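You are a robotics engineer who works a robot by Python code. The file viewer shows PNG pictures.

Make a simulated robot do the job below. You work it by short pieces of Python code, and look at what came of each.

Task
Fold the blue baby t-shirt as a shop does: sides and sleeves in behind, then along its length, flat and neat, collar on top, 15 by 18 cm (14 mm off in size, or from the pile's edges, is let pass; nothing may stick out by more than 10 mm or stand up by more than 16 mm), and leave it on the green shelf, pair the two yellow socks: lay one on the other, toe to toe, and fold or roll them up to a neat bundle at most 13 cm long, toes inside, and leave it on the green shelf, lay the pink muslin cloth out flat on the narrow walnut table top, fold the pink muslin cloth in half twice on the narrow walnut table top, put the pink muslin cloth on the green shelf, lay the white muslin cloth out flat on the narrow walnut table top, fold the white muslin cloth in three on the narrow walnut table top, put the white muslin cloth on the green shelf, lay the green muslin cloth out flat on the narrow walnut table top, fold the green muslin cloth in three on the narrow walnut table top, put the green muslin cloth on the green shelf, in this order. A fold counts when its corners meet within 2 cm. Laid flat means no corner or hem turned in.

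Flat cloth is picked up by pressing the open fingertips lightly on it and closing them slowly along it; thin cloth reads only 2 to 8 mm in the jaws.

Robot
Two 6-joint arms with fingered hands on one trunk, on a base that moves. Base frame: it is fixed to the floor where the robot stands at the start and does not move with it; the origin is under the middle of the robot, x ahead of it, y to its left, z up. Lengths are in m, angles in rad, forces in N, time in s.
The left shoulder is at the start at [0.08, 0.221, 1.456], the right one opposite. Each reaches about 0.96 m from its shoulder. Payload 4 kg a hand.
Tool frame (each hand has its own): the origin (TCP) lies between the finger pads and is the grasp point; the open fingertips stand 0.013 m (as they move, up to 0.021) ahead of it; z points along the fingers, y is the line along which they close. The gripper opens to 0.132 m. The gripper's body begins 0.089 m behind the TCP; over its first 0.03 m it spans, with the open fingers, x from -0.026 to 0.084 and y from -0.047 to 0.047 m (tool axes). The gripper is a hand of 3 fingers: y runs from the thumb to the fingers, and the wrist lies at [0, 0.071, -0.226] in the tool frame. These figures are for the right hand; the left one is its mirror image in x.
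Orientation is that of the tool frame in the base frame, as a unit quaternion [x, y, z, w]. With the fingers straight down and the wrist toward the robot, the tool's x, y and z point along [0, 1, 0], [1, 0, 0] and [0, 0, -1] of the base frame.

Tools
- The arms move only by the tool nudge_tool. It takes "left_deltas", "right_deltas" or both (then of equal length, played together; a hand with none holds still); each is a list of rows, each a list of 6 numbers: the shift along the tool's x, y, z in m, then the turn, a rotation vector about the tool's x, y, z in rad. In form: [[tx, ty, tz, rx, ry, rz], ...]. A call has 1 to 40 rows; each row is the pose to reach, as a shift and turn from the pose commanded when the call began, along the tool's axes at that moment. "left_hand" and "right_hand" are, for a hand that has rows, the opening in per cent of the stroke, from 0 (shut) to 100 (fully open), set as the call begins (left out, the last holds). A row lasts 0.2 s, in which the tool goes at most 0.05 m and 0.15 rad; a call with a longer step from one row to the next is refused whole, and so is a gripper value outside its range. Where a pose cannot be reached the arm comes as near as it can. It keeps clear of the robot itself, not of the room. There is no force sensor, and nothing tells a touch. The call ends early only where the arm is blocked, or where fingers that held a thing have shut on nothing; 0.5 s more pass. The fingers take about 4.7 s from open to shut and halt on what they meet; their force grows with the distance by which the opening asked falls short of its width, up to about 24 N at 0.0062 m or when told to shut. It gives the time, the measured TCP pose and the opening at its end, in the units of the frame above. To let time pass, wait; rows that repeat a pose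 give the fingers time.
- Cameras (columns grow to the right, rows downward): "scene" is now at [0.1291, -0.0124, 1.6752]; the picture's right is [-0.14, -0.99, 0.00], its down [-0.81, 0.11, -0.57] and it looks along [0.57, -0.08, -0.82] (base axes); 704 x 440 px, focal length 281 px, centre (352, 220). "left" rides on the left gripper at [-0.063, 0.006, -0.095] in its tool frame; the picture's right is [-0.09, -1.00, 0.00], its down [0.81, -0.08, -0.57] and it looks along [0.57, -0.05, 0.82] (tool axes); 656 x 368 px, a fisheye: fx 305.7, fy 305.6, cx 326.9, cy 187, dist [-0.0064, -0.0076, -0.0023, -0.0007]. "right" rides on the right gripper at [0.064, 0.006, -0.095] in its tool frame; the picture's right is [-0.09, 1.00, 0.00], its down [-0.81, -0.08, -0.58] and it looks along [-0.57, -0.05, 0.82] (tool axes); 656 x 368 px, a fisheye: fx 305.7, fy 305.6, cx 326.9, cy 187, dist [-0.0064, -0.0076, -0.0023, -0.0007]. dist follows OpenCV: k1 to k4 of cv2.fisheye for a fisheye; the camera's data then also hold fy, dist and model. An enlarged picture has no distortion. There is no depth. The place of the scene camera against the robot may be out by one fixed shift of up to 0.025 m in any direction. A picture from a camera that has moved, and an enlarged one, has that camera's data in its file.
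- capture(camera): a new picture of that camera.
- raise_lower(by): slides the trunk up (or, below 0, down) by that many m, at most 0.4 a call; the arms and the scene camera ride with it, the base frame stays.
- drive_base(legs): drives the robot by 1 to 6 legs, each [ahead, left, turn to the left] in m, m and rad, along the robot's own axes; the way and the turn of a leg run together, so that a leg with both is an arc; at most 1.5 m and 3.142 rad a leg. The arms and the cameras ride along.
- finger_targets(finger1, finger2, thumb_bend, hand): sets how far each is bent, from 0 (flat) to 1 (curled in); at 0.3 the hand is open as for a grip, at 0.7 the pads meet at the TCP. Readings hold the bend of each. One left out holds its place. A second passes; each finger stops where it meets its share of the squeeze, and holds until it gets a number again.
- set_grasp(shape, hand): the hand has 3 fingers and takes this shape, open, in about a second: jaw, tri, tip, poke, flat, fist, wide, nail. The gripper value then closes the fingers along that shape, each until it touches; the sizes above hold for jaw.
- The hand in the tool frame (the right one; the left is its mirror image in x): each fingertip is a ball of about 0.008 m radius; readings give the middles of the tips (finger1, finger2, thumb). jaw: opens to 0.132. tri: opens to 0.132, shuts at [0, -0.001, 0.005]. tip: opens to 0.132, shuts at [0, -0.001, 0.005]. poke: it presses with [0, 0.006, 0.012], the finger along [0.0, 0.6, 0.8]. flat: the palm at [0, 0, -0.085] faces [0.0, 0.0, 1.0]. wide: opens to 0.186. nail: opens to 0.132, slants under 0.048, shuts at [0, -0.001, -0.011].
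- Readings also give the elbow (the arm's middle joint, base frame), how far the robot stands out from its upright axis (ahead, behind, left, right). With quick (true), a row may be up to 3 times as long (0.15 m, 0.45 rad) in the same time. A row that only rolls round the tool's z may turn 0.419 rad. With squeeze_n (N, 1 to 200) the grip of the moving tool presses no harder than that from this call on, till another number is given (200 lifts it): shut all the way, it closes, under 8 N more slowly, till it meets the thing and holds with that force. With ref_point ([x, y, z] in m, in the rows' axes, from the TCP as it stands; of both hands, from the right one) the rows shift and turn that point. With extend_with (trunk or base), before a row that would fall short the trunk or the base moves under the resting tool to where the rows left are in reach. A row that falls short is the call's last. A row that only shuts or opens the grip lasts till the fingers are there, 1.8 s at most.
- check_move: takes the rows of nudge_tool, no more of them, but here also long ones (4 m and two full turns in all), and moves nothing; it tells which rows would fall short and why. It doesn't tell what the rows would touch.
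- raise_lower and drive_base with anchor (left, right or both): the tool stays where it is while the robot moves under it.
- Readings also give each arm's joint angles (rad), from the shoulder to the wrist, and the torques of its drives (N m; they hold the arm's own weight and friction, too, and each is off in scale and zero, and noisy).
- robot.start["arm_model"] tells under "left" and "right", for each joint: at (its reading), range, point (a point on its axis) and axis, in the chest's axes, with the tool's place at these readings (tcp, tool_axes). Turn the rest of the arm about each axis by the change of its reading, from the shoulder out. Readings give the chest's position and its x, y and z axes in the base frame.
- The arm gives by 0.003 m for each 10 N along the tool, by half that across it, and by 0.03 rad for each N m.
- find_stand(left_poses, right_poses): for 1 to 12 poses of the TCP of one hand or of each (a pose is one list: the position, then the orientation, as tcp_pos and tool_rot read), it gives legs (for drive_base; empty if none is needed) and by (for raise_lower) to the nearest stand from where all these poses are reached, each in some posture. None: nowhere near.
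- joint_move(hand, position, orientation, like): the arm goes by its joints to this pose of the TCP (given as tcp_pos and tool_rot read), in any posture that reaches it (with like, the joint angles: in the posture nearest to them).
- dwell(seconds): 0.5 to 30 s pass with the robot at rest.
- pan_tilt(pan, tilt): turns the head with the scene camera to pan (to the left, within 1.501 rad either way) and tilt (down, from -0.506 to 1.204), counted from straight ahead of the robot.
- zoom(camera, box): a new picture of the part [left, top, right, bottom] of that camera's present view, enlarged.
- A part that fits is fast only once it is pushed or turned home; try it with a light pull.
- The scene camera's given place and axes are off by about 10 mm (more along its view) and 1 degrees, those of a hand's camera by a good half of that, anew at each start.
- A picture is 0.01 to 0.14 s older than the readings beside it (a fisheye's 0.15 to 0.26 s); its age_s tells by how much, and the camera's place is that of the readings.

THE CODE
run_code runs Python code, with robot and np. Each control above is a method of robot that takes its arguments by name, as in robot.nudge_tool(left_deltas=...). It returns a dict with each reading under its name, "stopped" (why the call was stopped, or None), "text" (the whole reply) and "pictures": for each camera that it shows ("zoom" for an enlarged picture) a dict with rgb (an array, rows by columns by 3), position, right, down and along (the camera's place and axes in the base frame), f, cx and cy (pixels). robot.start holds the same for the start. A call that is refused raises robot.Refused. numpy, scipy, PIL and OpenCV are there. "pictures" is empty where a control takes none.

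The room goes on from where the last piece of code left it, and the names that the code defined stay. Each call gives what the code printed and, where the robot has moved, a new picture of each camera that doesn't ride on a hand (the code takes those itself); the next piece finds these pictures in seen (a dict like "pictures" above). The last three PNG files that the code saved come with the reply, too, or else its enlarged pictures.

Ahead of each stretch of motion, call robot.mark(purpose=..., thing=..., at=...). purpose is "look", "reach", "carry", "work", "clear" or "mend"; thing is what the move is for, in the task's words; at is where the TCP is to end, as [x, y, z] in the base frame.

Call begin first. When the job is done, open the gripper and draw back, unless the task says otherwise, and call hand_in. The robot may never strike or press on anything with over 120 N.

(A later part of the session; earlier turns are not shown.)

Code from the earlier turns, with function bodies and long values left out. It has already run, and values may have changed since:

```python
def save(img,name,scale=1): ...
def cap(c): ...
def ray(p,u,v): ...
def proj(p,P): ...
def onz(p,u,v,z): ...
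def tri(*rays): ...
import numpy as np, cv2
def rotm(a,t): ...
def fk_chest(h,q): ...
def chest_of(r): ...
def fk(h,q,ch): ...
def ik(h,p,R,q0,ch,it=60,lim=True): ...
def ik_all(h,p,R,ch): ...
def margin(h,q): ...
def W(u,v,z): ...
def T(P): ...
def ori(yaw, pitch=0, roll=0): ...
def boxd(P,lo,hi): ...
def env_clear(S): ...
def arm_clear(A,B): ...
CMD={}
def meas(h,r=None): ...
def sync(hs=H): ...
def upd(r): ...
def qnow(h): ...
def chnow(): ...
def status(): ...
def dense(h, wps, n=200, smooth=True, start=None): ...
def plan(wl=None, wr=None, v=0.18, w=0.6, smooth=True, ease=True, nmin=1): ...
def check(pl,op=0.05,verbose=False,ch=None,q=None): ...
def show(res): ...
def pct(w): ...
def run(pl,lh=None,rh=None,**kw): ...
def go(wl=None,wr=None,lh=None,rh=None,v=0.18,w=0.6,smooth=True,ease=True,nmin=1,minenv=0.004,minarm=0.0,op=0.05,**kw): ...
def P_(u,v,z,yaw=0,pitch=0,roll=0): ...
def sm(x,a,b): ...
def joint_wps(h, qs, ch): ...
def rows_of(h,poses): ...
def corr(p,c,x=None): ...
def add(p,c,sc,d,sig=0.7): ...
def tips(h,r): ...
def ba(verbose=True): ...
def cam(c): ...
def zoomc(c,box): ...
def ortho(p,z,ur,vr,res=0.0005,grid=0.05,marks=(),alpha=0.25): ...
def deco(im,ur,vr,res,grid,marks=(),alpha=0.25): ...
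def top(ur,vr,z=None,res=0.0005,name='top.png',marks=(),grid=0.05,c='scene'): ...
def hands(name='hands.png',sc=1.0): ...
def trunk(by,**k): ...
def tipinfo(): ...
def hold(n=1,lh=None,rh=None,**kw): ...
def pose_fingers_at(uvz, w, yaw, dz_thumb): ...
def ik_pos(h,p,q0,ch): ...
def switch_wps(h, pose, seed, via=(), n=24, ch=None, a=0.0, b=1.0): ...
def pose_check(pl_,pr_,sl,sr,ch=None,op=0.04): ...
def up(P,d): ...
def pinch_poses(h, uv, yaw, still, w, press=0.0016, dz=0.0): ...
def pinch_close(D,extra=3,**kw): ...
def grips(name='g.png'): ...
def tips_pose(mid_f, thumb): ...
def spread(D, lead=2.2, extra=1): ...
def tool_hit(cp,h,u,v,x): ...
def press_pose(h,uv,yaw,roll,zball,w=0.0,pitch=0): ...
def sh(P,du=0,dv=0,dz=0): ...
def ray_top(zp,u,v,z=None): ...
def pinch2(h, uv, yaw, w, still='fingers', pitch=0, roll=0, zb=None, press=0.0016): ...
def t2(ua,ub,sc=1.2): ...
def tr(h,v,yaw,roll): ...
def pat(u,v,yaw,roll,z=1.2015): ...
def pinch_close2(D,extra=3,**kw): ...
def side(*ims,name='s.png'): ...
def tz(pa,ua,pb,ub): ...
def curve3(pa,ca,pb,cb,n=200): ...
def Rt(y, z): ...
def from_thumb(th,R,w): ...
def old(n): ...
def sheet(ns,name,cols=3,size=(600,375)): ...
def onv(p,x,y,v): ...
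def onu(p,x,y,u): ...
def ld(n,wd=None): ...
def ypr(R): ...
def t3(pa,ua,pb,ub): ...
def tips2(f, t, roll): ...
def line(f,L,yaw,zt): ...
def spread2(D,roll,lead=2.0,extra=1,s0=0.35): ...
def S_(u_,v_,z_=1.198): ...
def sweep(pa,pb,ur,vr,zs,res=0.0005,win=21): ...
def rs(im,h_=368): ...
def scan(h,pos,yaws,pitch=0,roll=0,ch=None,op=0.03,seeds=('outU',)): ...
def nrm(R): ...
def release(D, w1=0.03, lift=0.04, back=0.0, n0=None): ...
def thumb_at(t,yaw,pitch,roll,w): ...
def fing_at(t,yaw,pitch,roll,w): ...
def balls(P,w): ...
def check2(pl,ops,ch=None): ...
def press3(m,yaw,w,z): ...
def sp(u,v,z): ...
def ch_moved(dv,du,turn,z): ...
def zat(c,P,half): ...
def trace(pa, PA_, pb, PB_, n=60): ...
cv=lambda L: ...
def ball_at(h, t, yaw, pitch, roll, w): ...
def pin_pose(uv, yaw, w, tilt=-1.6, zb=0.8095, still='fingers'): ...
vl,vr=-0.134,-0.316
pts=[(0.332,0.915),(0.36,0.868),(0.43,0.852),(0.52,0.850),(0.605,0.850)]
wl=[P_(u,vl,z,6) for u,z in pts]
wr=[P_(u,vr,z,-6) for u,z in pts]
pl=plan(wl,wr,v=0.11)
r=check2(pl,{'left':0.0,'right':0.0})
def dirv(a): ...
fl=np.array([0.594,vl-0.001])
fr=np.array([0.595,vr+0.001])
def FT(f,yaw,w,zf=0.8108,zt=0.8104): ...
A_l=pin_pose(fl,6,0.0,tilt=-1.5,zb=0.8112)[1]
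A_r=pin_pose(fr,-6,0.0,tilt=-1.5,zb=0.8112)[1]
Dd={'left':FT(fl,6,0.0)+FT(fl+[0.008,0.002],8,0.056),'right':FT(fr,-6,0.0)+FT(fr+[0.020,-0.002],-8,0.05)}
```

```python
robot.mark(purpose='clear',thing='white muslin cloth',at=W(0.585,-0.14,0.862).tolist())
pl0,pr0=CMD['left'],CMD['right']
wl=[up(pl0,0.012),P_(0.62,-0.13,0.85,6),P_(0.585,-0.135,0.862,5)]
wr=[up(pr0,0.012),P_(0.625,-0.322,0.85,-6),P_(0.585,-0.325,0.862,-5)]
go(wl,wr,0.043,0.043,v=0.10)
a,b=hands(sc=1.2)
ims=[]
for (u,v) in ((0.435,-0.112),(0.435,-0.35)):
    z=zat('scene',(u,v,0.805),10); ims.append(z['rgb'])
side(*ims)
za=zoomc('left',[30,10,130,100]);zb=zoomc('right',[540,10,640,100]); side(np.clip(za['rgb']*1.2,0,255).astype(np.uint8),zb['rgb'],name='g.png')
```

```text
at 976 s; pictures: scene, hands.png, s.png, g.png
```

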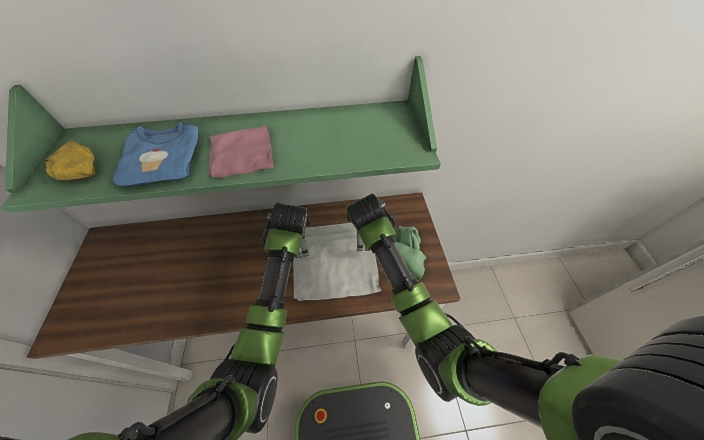

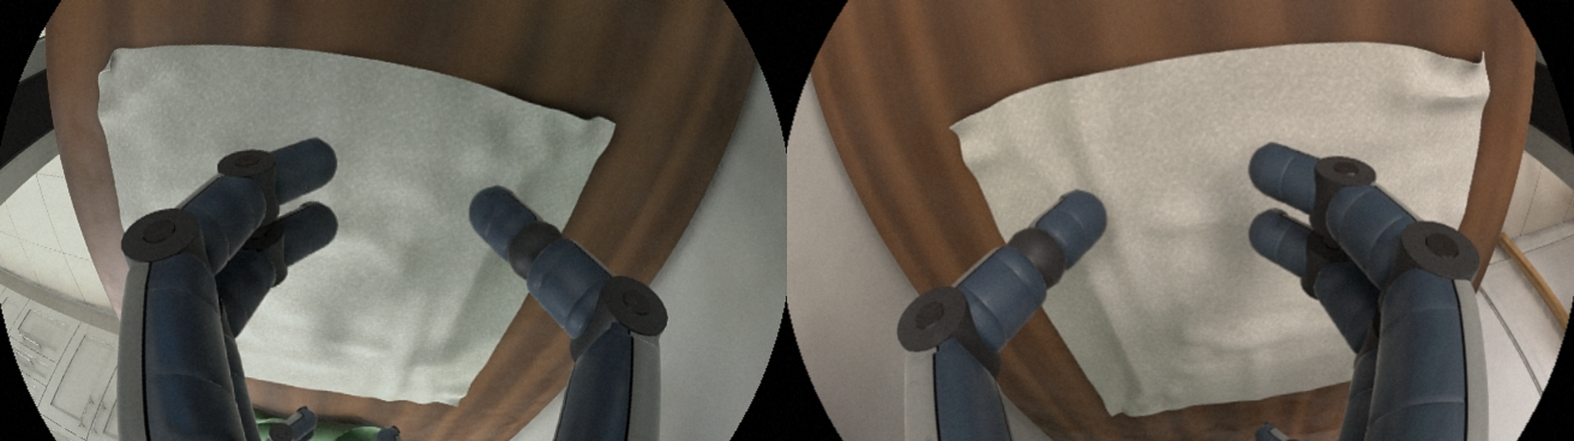

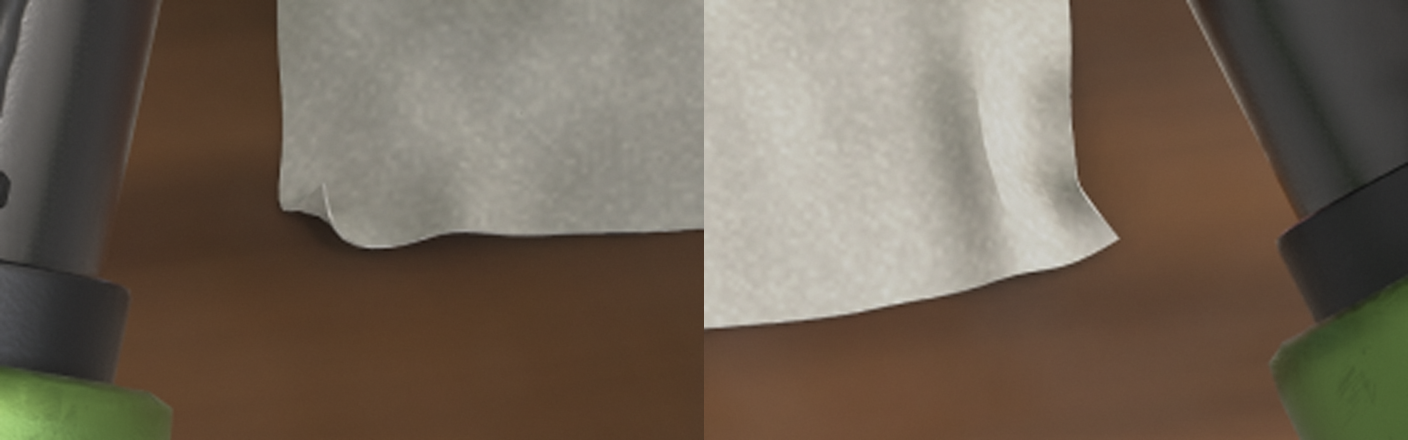

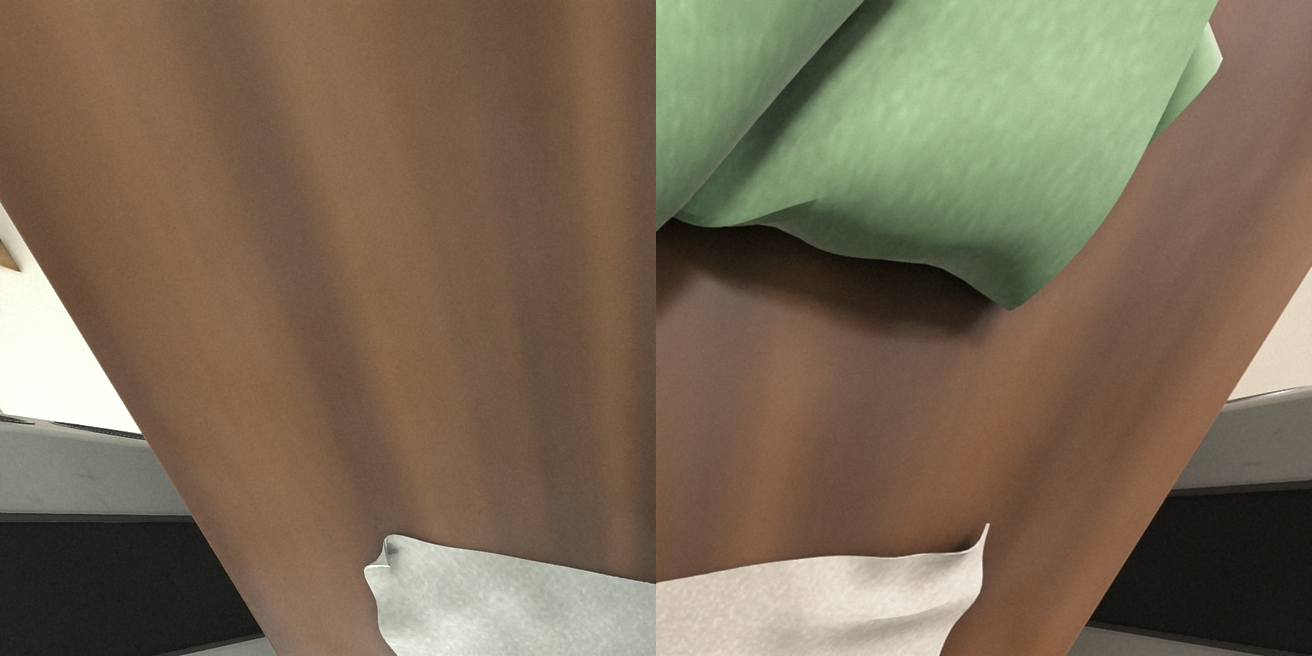

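```python
def TF(t,yaw,w,zt,zf): return np.r_[np.array(t)-dirv(yaw)*(w+0.017),zf],np.r_[t,zt]
tl=(0.494,-0.1225);tr=(0.494,-0.339)
Hl=tips2(*TF(tl,-3,0.018,0.8098,0.8128),0)[0];Hr=tips2(*TF(tr,3,0.018,0.8098,0.8128),0)[0]
robot.mark(purpose='work',thing='white muslin cloth',at=Hl[0].tolist())
pl=plan([up(Hl,0.026)],[up(Hr,0.026)],v=0.09); r=check2(pl,{'left':0.03,'right':0.03})
if r[0]<0.002 and r[1]>0.002 and r[2]>0.005:
    run(pl,0.018,0.018); status(); a,b=hands(sc=1.2)
    za=zat('left',(0.435,-0.11,0.808),40); zb=zat('right',(0.435,-0.35,0.808),40)
    side(np.clip(za['rgb']*1.2,0,255).astype(np.uint8),zb['rgb'],name='g.png')
    side(ortho(a,0.805,(0.40,0.50),(-0.16,-0.07),res=0.00015,grid=0.01),ortho(b,0.805,(0.40,0.50),(-0.39,-0.30),res=0.00015,grid=0.01))
```

```text
ik 0.0 mar 0.07 (0.034, 'wrist', 'shelf', 'left', 0) (0.072, 'wrist', 'wrist', 0) 9 {'left': [-0.27, -0.04, 1.86, -0.12, -1.26, -2.93], 'right': [-0.34, -0.02, 1.84, -0.17, -1.27, -2.85]}
left uvz [ 0.476  -0.1204  0.8407] err mm [-0.5  1.2 -1.1] rot err 0.004 w 0.0187 q [-0.27 -0.04  1.87 -0.12 -1.25 -2.92]
right uvz [ 0.4763 -0.3406  0.8403] err mm [-0.3 -0.7 -1.5] rot err 0.006 w 0.0171 q [-0.34 -0.02  1.85 -0.18 -1.26 -2.84]
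clock 978.1 chest z 1.3998 stopped None
at 978 s; pictures: scene, hands.png, g.png, s.png
```

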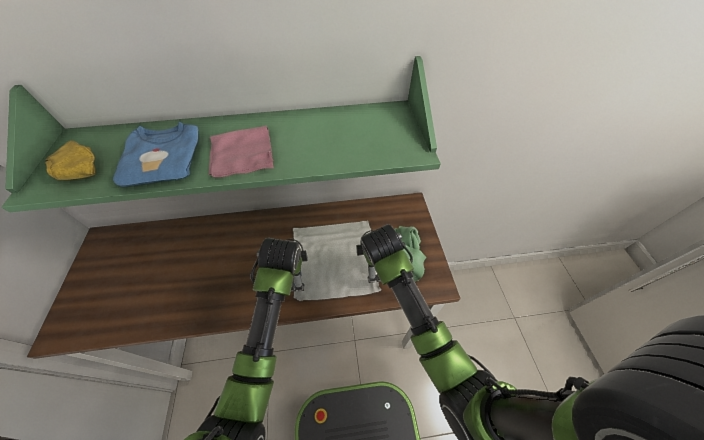

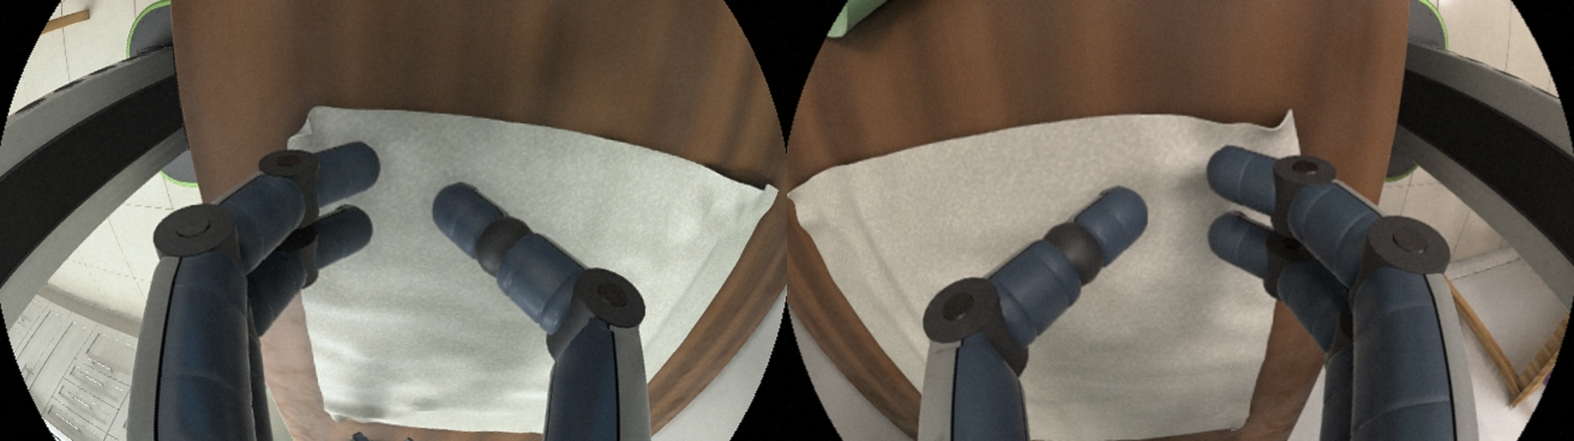

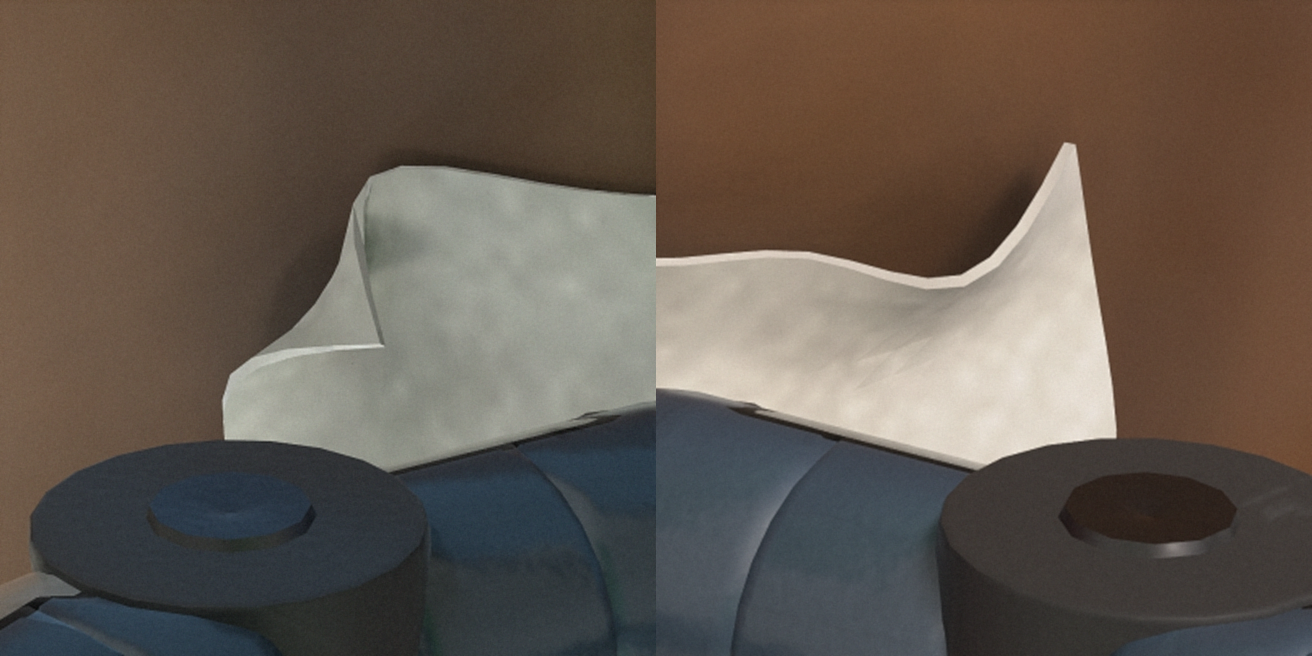

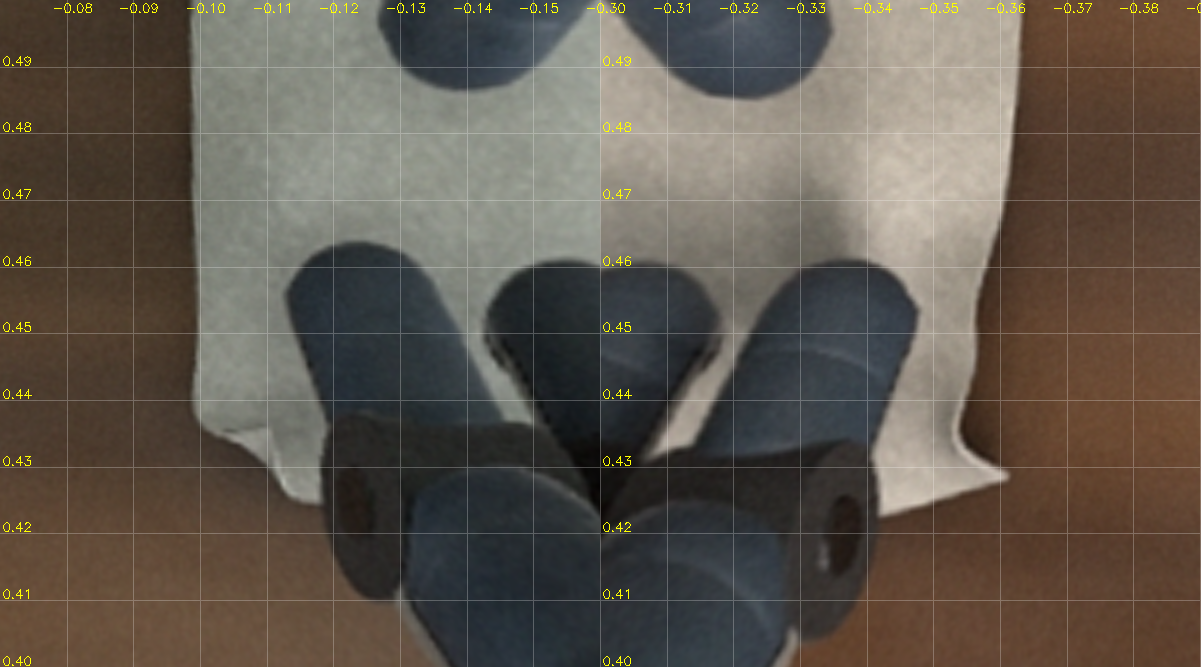

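```python
tl=(0.492,-0.1195);tr=(0.492,-0.340)
Hl=tips2(*TF(tl,-3,0.018,0.8096,0.8130),0)[0];Hr=tips2(*TF(tr,3,0.018,0.8100,0.8135),0)[0]
go([Hl],[Hr],v=0.04)
Dd={'left':TF(tl,-3,0.018,0.8096,0.8130)+TF(tl,-3,0.050,0.8096,0.8122),'right':TF(tr,3,0.018,0.8100,0.8135)+TF(tr,3,0.046,0.8100,0.8128)}
spread2(Dd,{'left':0,'right':0},lead=1.0,extra=1)
El=tips2(*TF(tl,-3,0.050,0.8100,0.8096),0)[0];Er=tips2(*TF(tr,3,0.046,0.8104,0.8100),0)[0]
run({'left':[El]*3,'right':[Er]*3})
a,b=hands('h0.png',sc=1.2)
robot.mark(purpose='clear',thing='white muslin cloth',at=W(0.50,-0.13,0.856).tolist())
go([up(El,0.015),P_(0.50,-0.13,0.856,0)],[up(Er,0.015),P_(0.50,-0.33,0.856,0)],0.043,0.043,v=0.08)
a,b=hands(sc=1.2)
za=zat('left',(0.435,-0.11,0.808),40); zb=zat('right',(0.435,-0.35,0.808),40)
side(np.clip(za['rgb']*1.2,0,255).astype(np.uint8),zb['rgb'],name='g.png')
```

```text
STOPPED stopped in row 4 (left hand): the held thing left the tool; the commanded pose is now the measured one
at 984 s; pictures: scene, h0.png, hands.png, g.png
```

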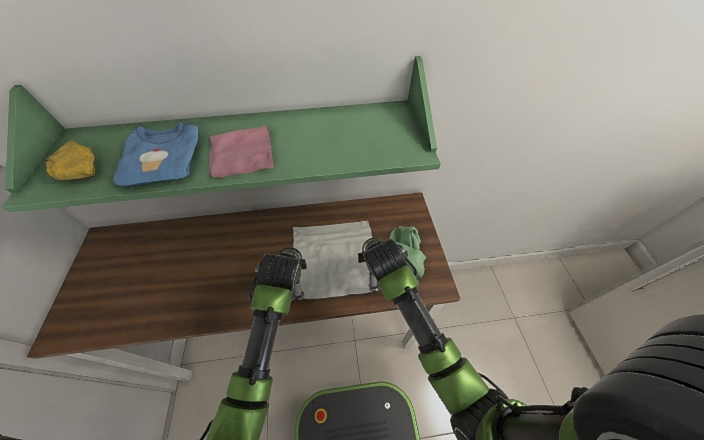

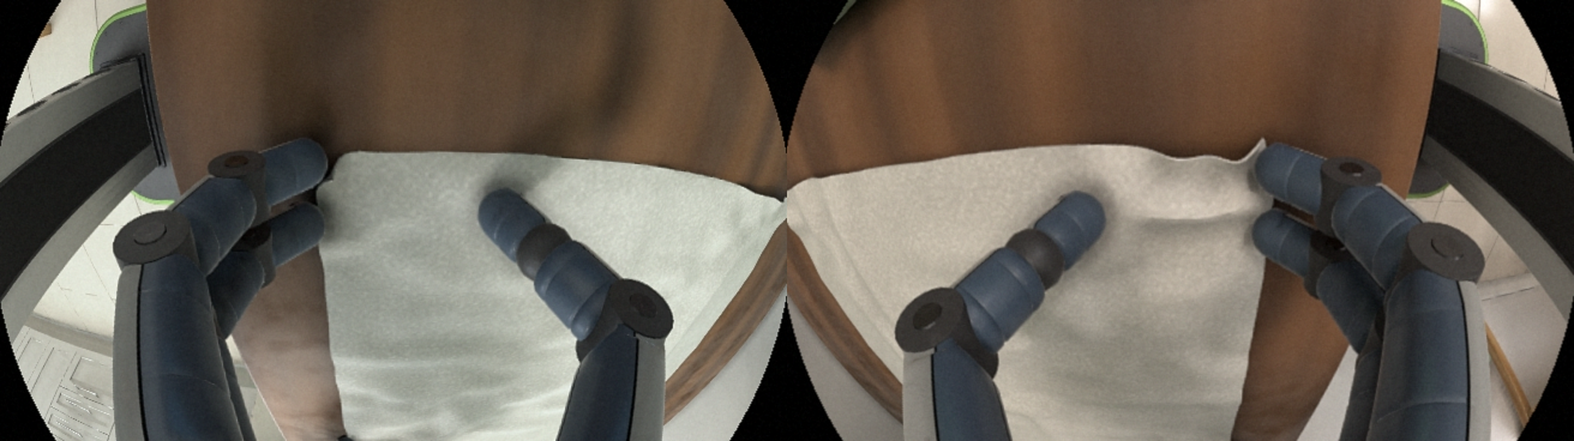

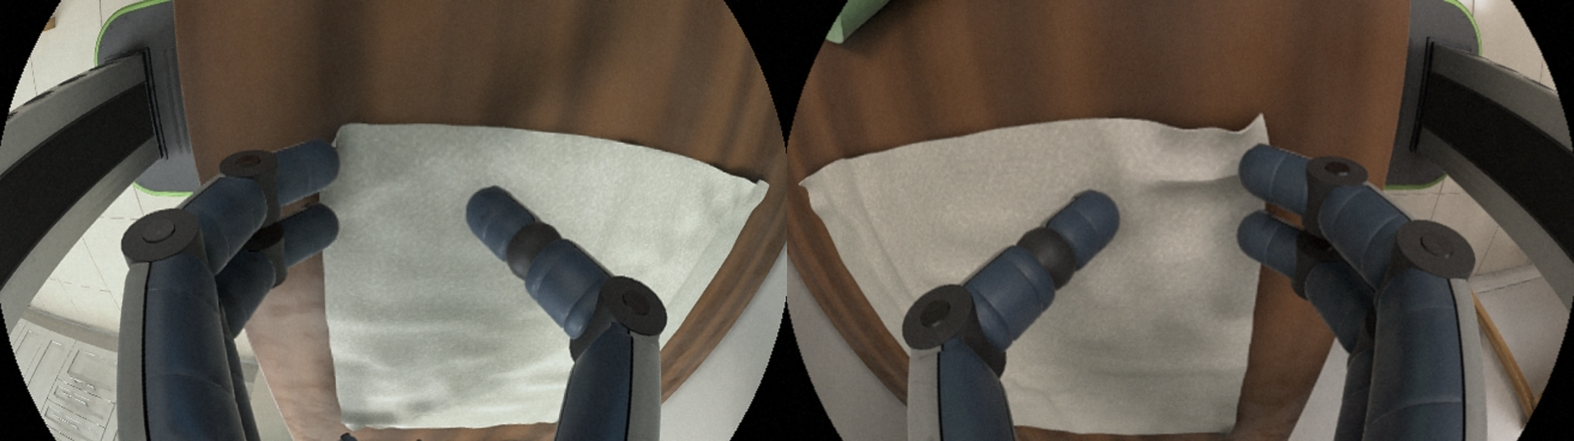

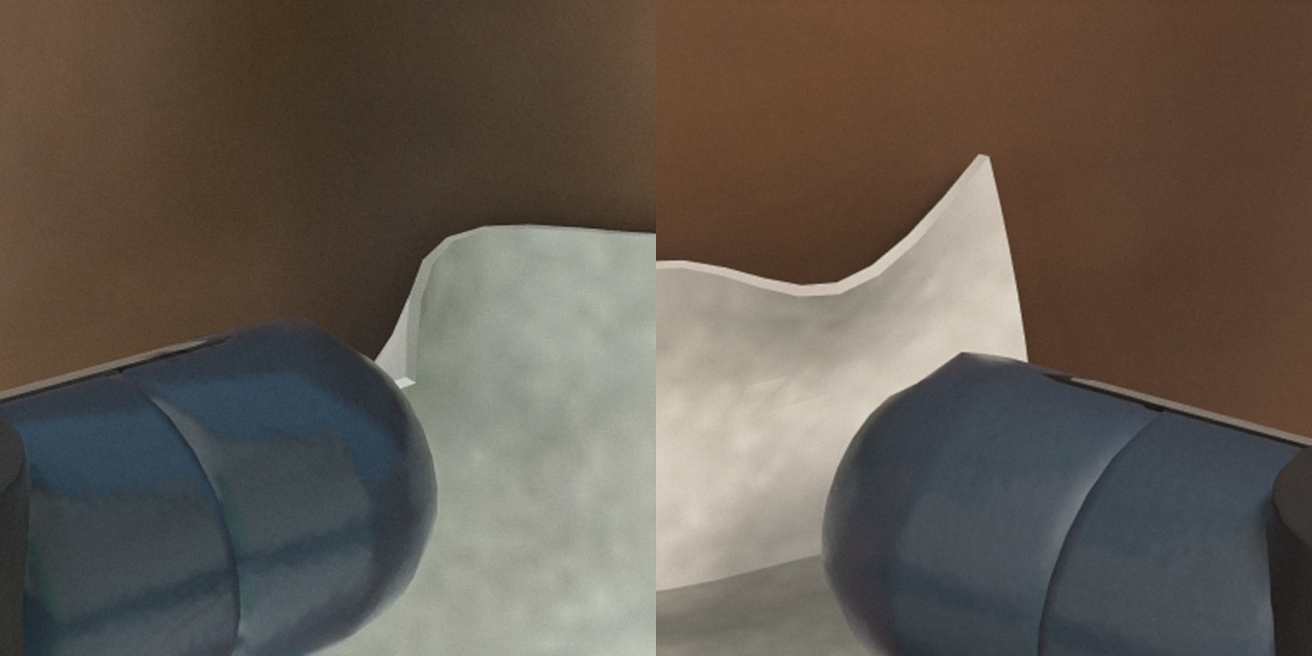

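```python
status()
za=zat('left',(0.432,-0.108,0.808),22)
zr=zoomc('right',[490,330,540,368])
zs=zat('scene',(0.435,-0.112,0.805),10)
side(np.clip(za['rgb']*1.3,0,255).astype(np.uint8),zr['rgb'],name='g.png'); save(zs['rgb'],'a.png')
side(ortho(a,0.805,(0.40,0.50),(-0.16,-0.07),res=0.00015,grid=0.01),ortho(b,0.805,(0.40,0.50),(-0.39,-0.30),res=0.00015,grid=0.01))
```

```text
left uvz [ 0.464  -0.1184  0.8401] err mm [0. 0. 0.] rot err 0.0 w 0.0427 q [-0.29 -0.14  1.95 -0.17 -1.14 -2.88]
right uvz [ 0.4654 -0.3402  0.8394] err mm [0. 0. 0.] rot err 0.0 w 0.0413 q [-0.37 -0.11  1.92 -0.23 -1.16 -2.78]
clock 984.1 chest z 1.3998 stopped stopped in row 4 (left hand): the held thing left the tool; the commanded pose is now the measured one
at 984 s; pictures: g.png, a.png, s.png
```

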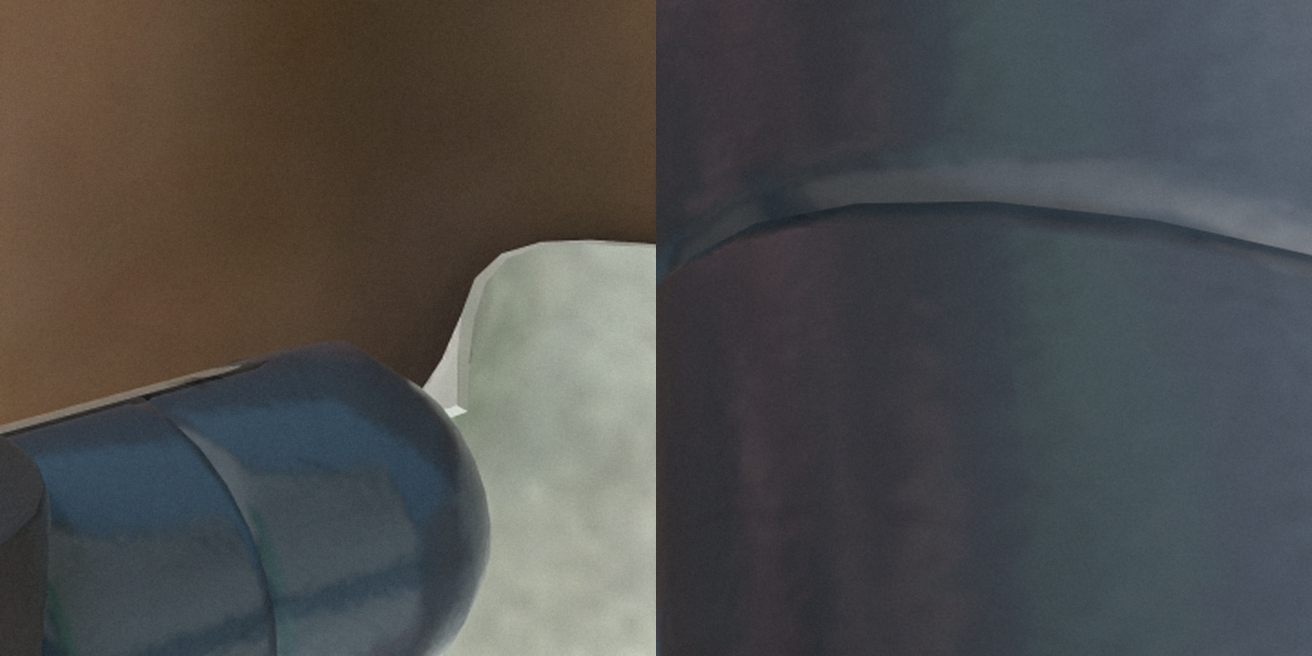

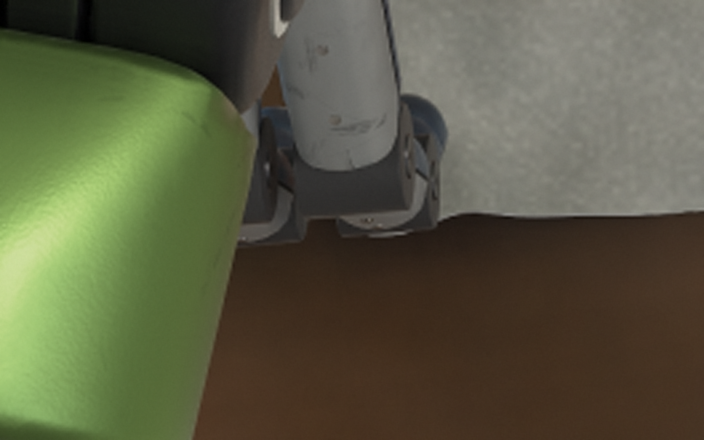

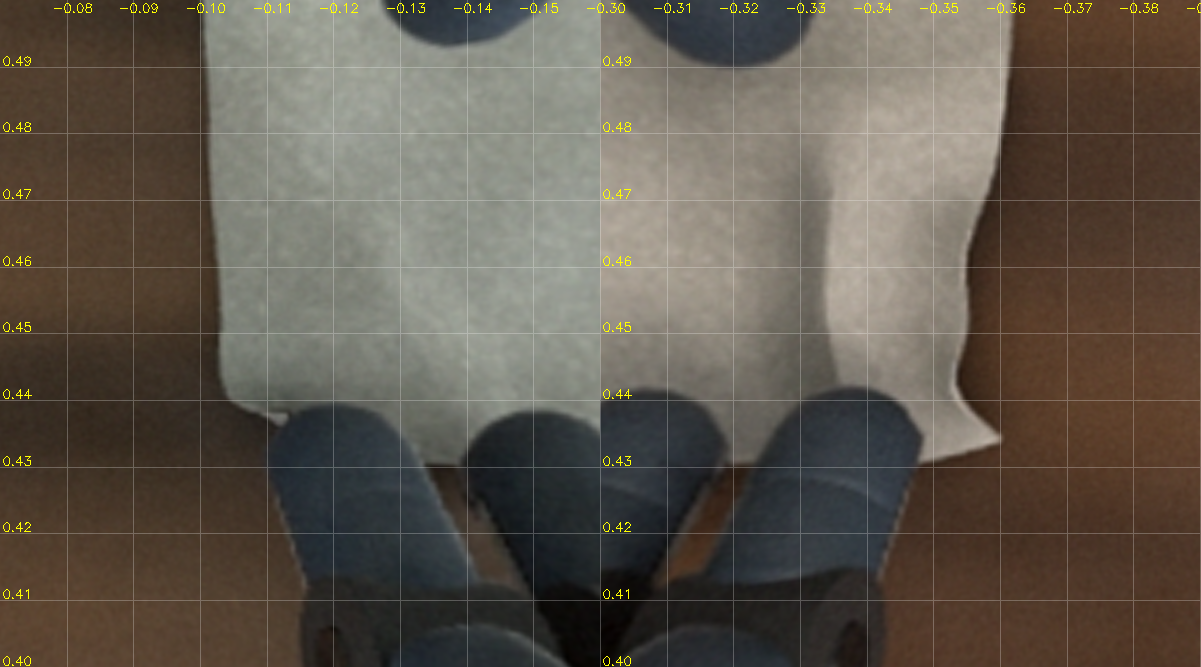

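```python
robot.mark(purpose='work',thing='white muslin cloth',at=W(0.463,-0.119,0.815).tolist())
def Lf(u,v,z): return ball_at('left',(u,v,z),-2,3,-4,0.043)
print(balls(Lf(0.434,-0.107,0.8092),0.043))
go([Lf(0.449,-0.111,0.826),Lf(0.446,-0.110,0.8165),Lf(0.439,-0.108,0.8125),Lf(0.4345,-0.107,0.8092)],None,v=0.035)
a=cam('left'); za=zat('left',(0.432,-0.108,0.808),30)
upd(robot.dwell(seconds=2.0))
robot.mark(purpose='clear',thing='white muslin cloth',at=W(0.52,-0.135,0.858).tolist())
go([Lf(0.4345,-0.107,0.826),P_(0.52,-0.135,0.858,2)],[P_(0.485,-0.335,0.85,0),P_(0.52,-0.325,0.858,-2)],v=0.09)
zb=zat('left',(0.432,-0.108,0.808),22)
zs=zat('scene',(0.435,-0.112,0.805),10)
side(np.clip(za['rgb']*1.3,0,255).astype(np.uint8),np.clip(zb['rgb']*1.3,0,255).astype(np.uint8),name='g.png'); save(zs['rgb'],'a.png')
```

```text
[[0.4336, -0.1309, 0.8109], [0.4345, -0.107, 0.8092], [0.4939, -0.121, 0.8143]]
at 990 s; pictures: scene, g.png, a.png
```

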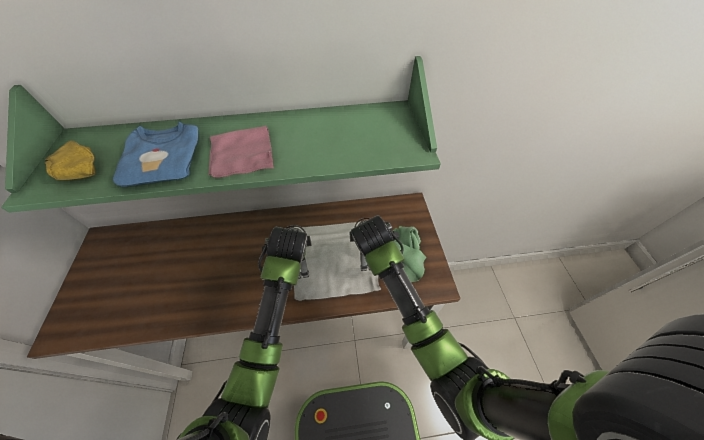

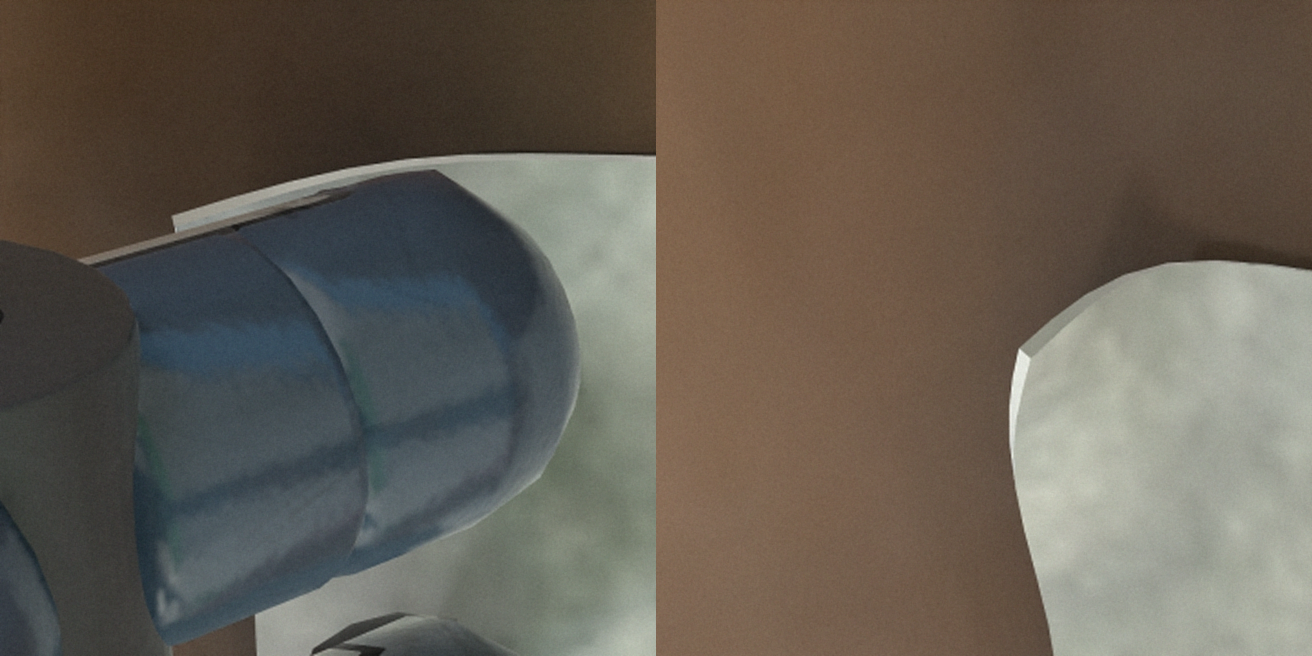

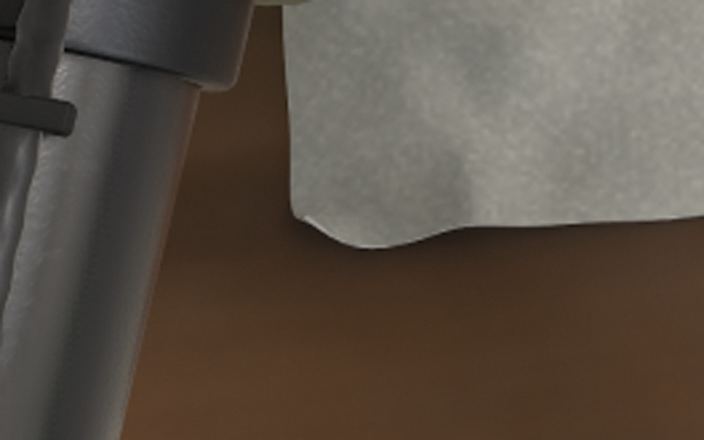

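```python
upd(robot.dwell(seconds=1.0))
a,b=hands(sc=1.2)
ia=ortho(a,0.805,(0.40,0.72),(-0.22,-0.07),res=0.0004,grid=0.02);ib=ortho(b,0.805,(0.40,0.72),(-0.39,-0.24),res=0.0004,grid=0.02)
side(ia,ib); zs=top((0.38,0.74),(-0.42,-0.04),res=0.0004)
```

```text
at 991 s; pictures: scene, hands.png, s.png, top.png
```

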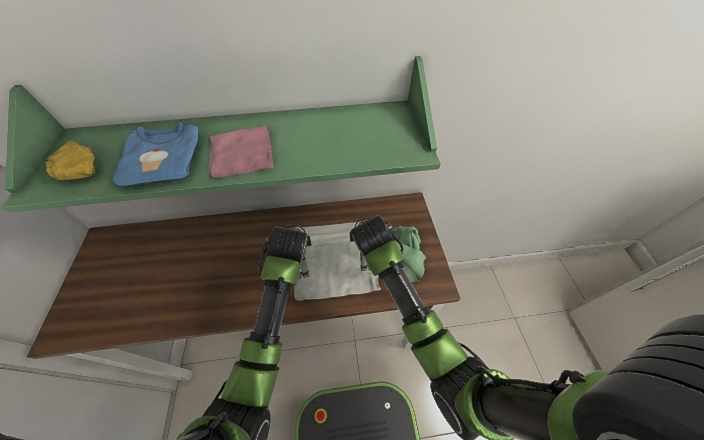

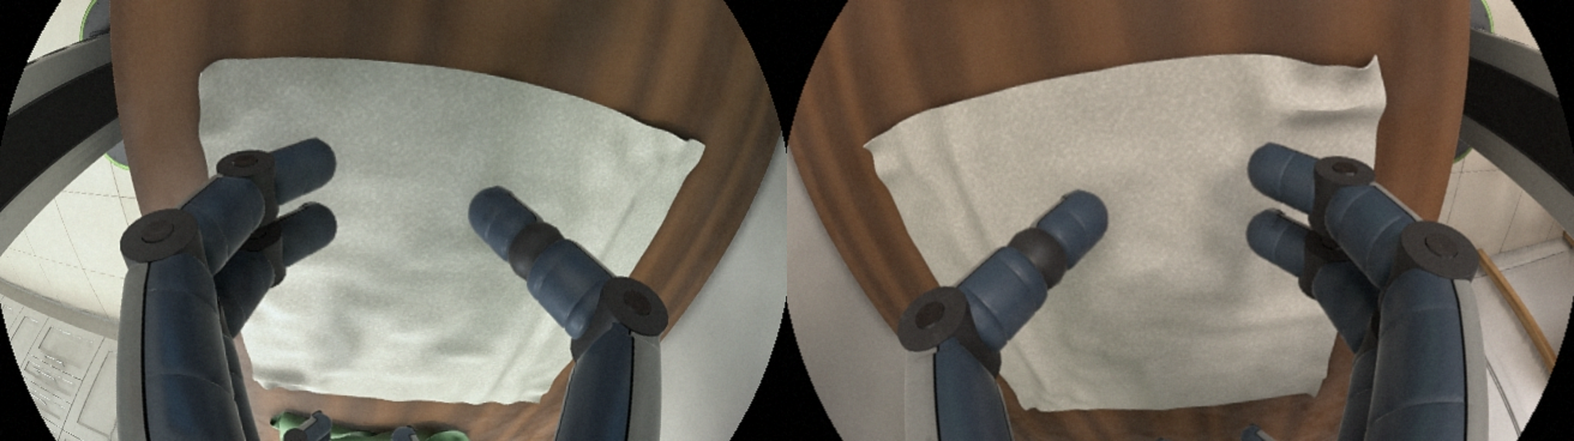

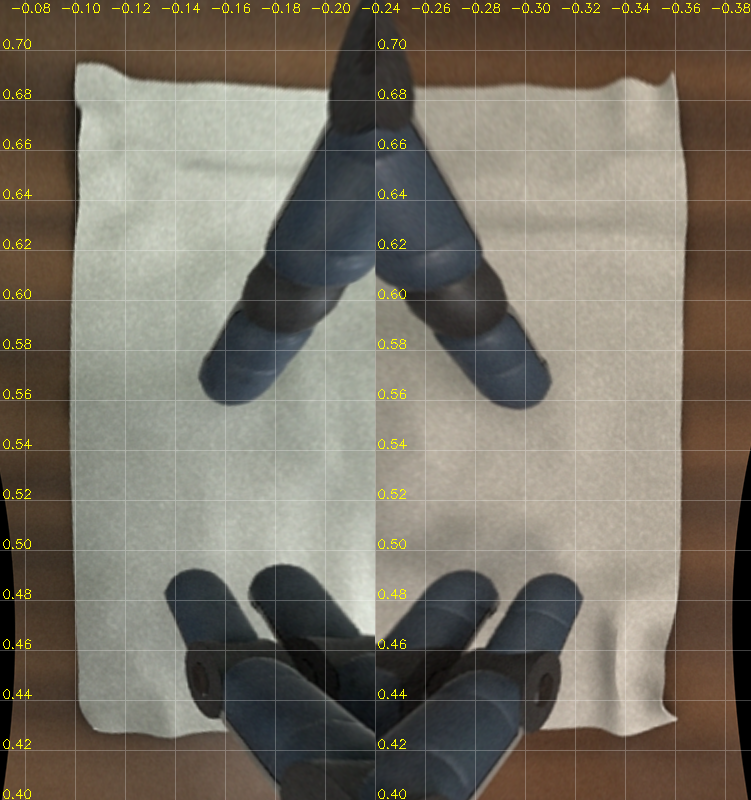

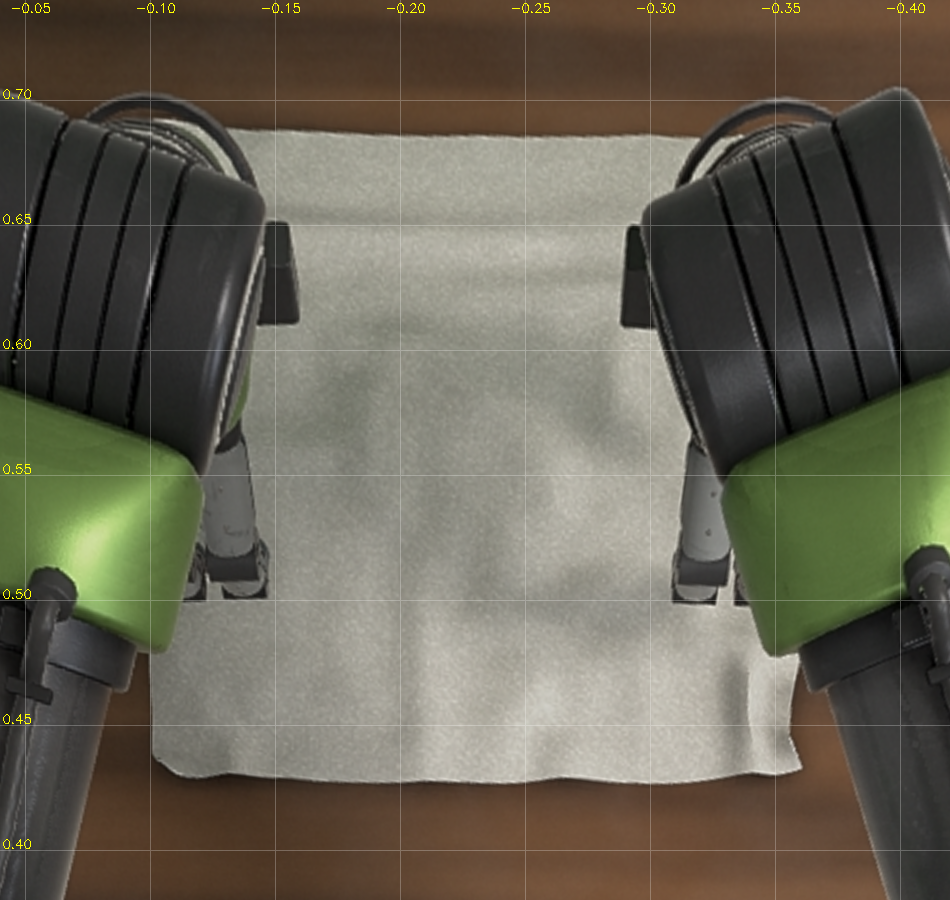

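```python
vl,vr=-0.131,-0.331
PL=pin_pose((0.5715,vl),1,0.040,tilt=-1.6,zb=0.8108);PR=pin_pose((0.5715,vr),-1,0.040,tilt=-1.6,zb=0.8112)
robot.mark(purpose='reach',thing='white muslin cloth',at=PL[1][0].tolist())
pl=plan([up(PL[0],0.028),up(PL[0],0.008),PL[0]],[up(PR[0],0.028),up(PR[0],0.008),PR[0]],v=0.09); r=check2(pl,{'left':0.04,'right':0.04})
if r[0]<0.002 and r[1]>0.002 and r[2]>0.005:
    run(pl); tipinfo()
    pinch_close({'left':PL,'right':PR},extra=3); status()
    a,b=hands(sc=1.2); zs=top((0.38,0.74),(-0.42,-0.04),res=0.0004); grips()
```

```text
ik 0.0 mar 0.13 (0.018, 'fing', 'table', 'left', 8) (0.079, 'wrist', 'wrist', 0) 9 {'left': [-0.23, 0.24, 1.44, -0.18, -1.03, -2.85], 'right': [-0.29, 0.25, 1.42, -0.22, -1.04, -2.78]}
left tips uvz [[0.57, -0.1187, 0.8114], [0.5711, -0.1428, 0.8113], [0.6299, -0.1293, 0.8101]] bend [0.57, 0.57, 0.57] tq [0.78, 13.12, -0.11, 8.55, -0.23, 0.57, -0.03]
right tips uvz [[0.5709, -0.342, 0.8128], [0.5713, -0.318, 0.8127], [0.6299, -0.3315, 0.8127]] bend [0.57, 0.57, 0.57] tq [-0.97, 14.48, 0.05, 8.83, -0.24, 0.47, -0.01]
left uvz [ 0.5777 -0.1314  0.8168] err mm [ 0.  -0.5  1.2] rot err 0.004 w 0.0 q [-0.25  0.17  1.54 -0.19 -1.06 -2.84]
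right uvz [ 0.5776 -0.3308  0.8166] err mm [-0.   0.3  0.6] rot err 0.004 w 0.0 q [-0.3   0.18  1.52 -0.23 -1.07 -2.77]
clock 995.6 chest z 1.3998 stopped None
at 997 s; pictures: scene, hands.png, top.png, g.png
```

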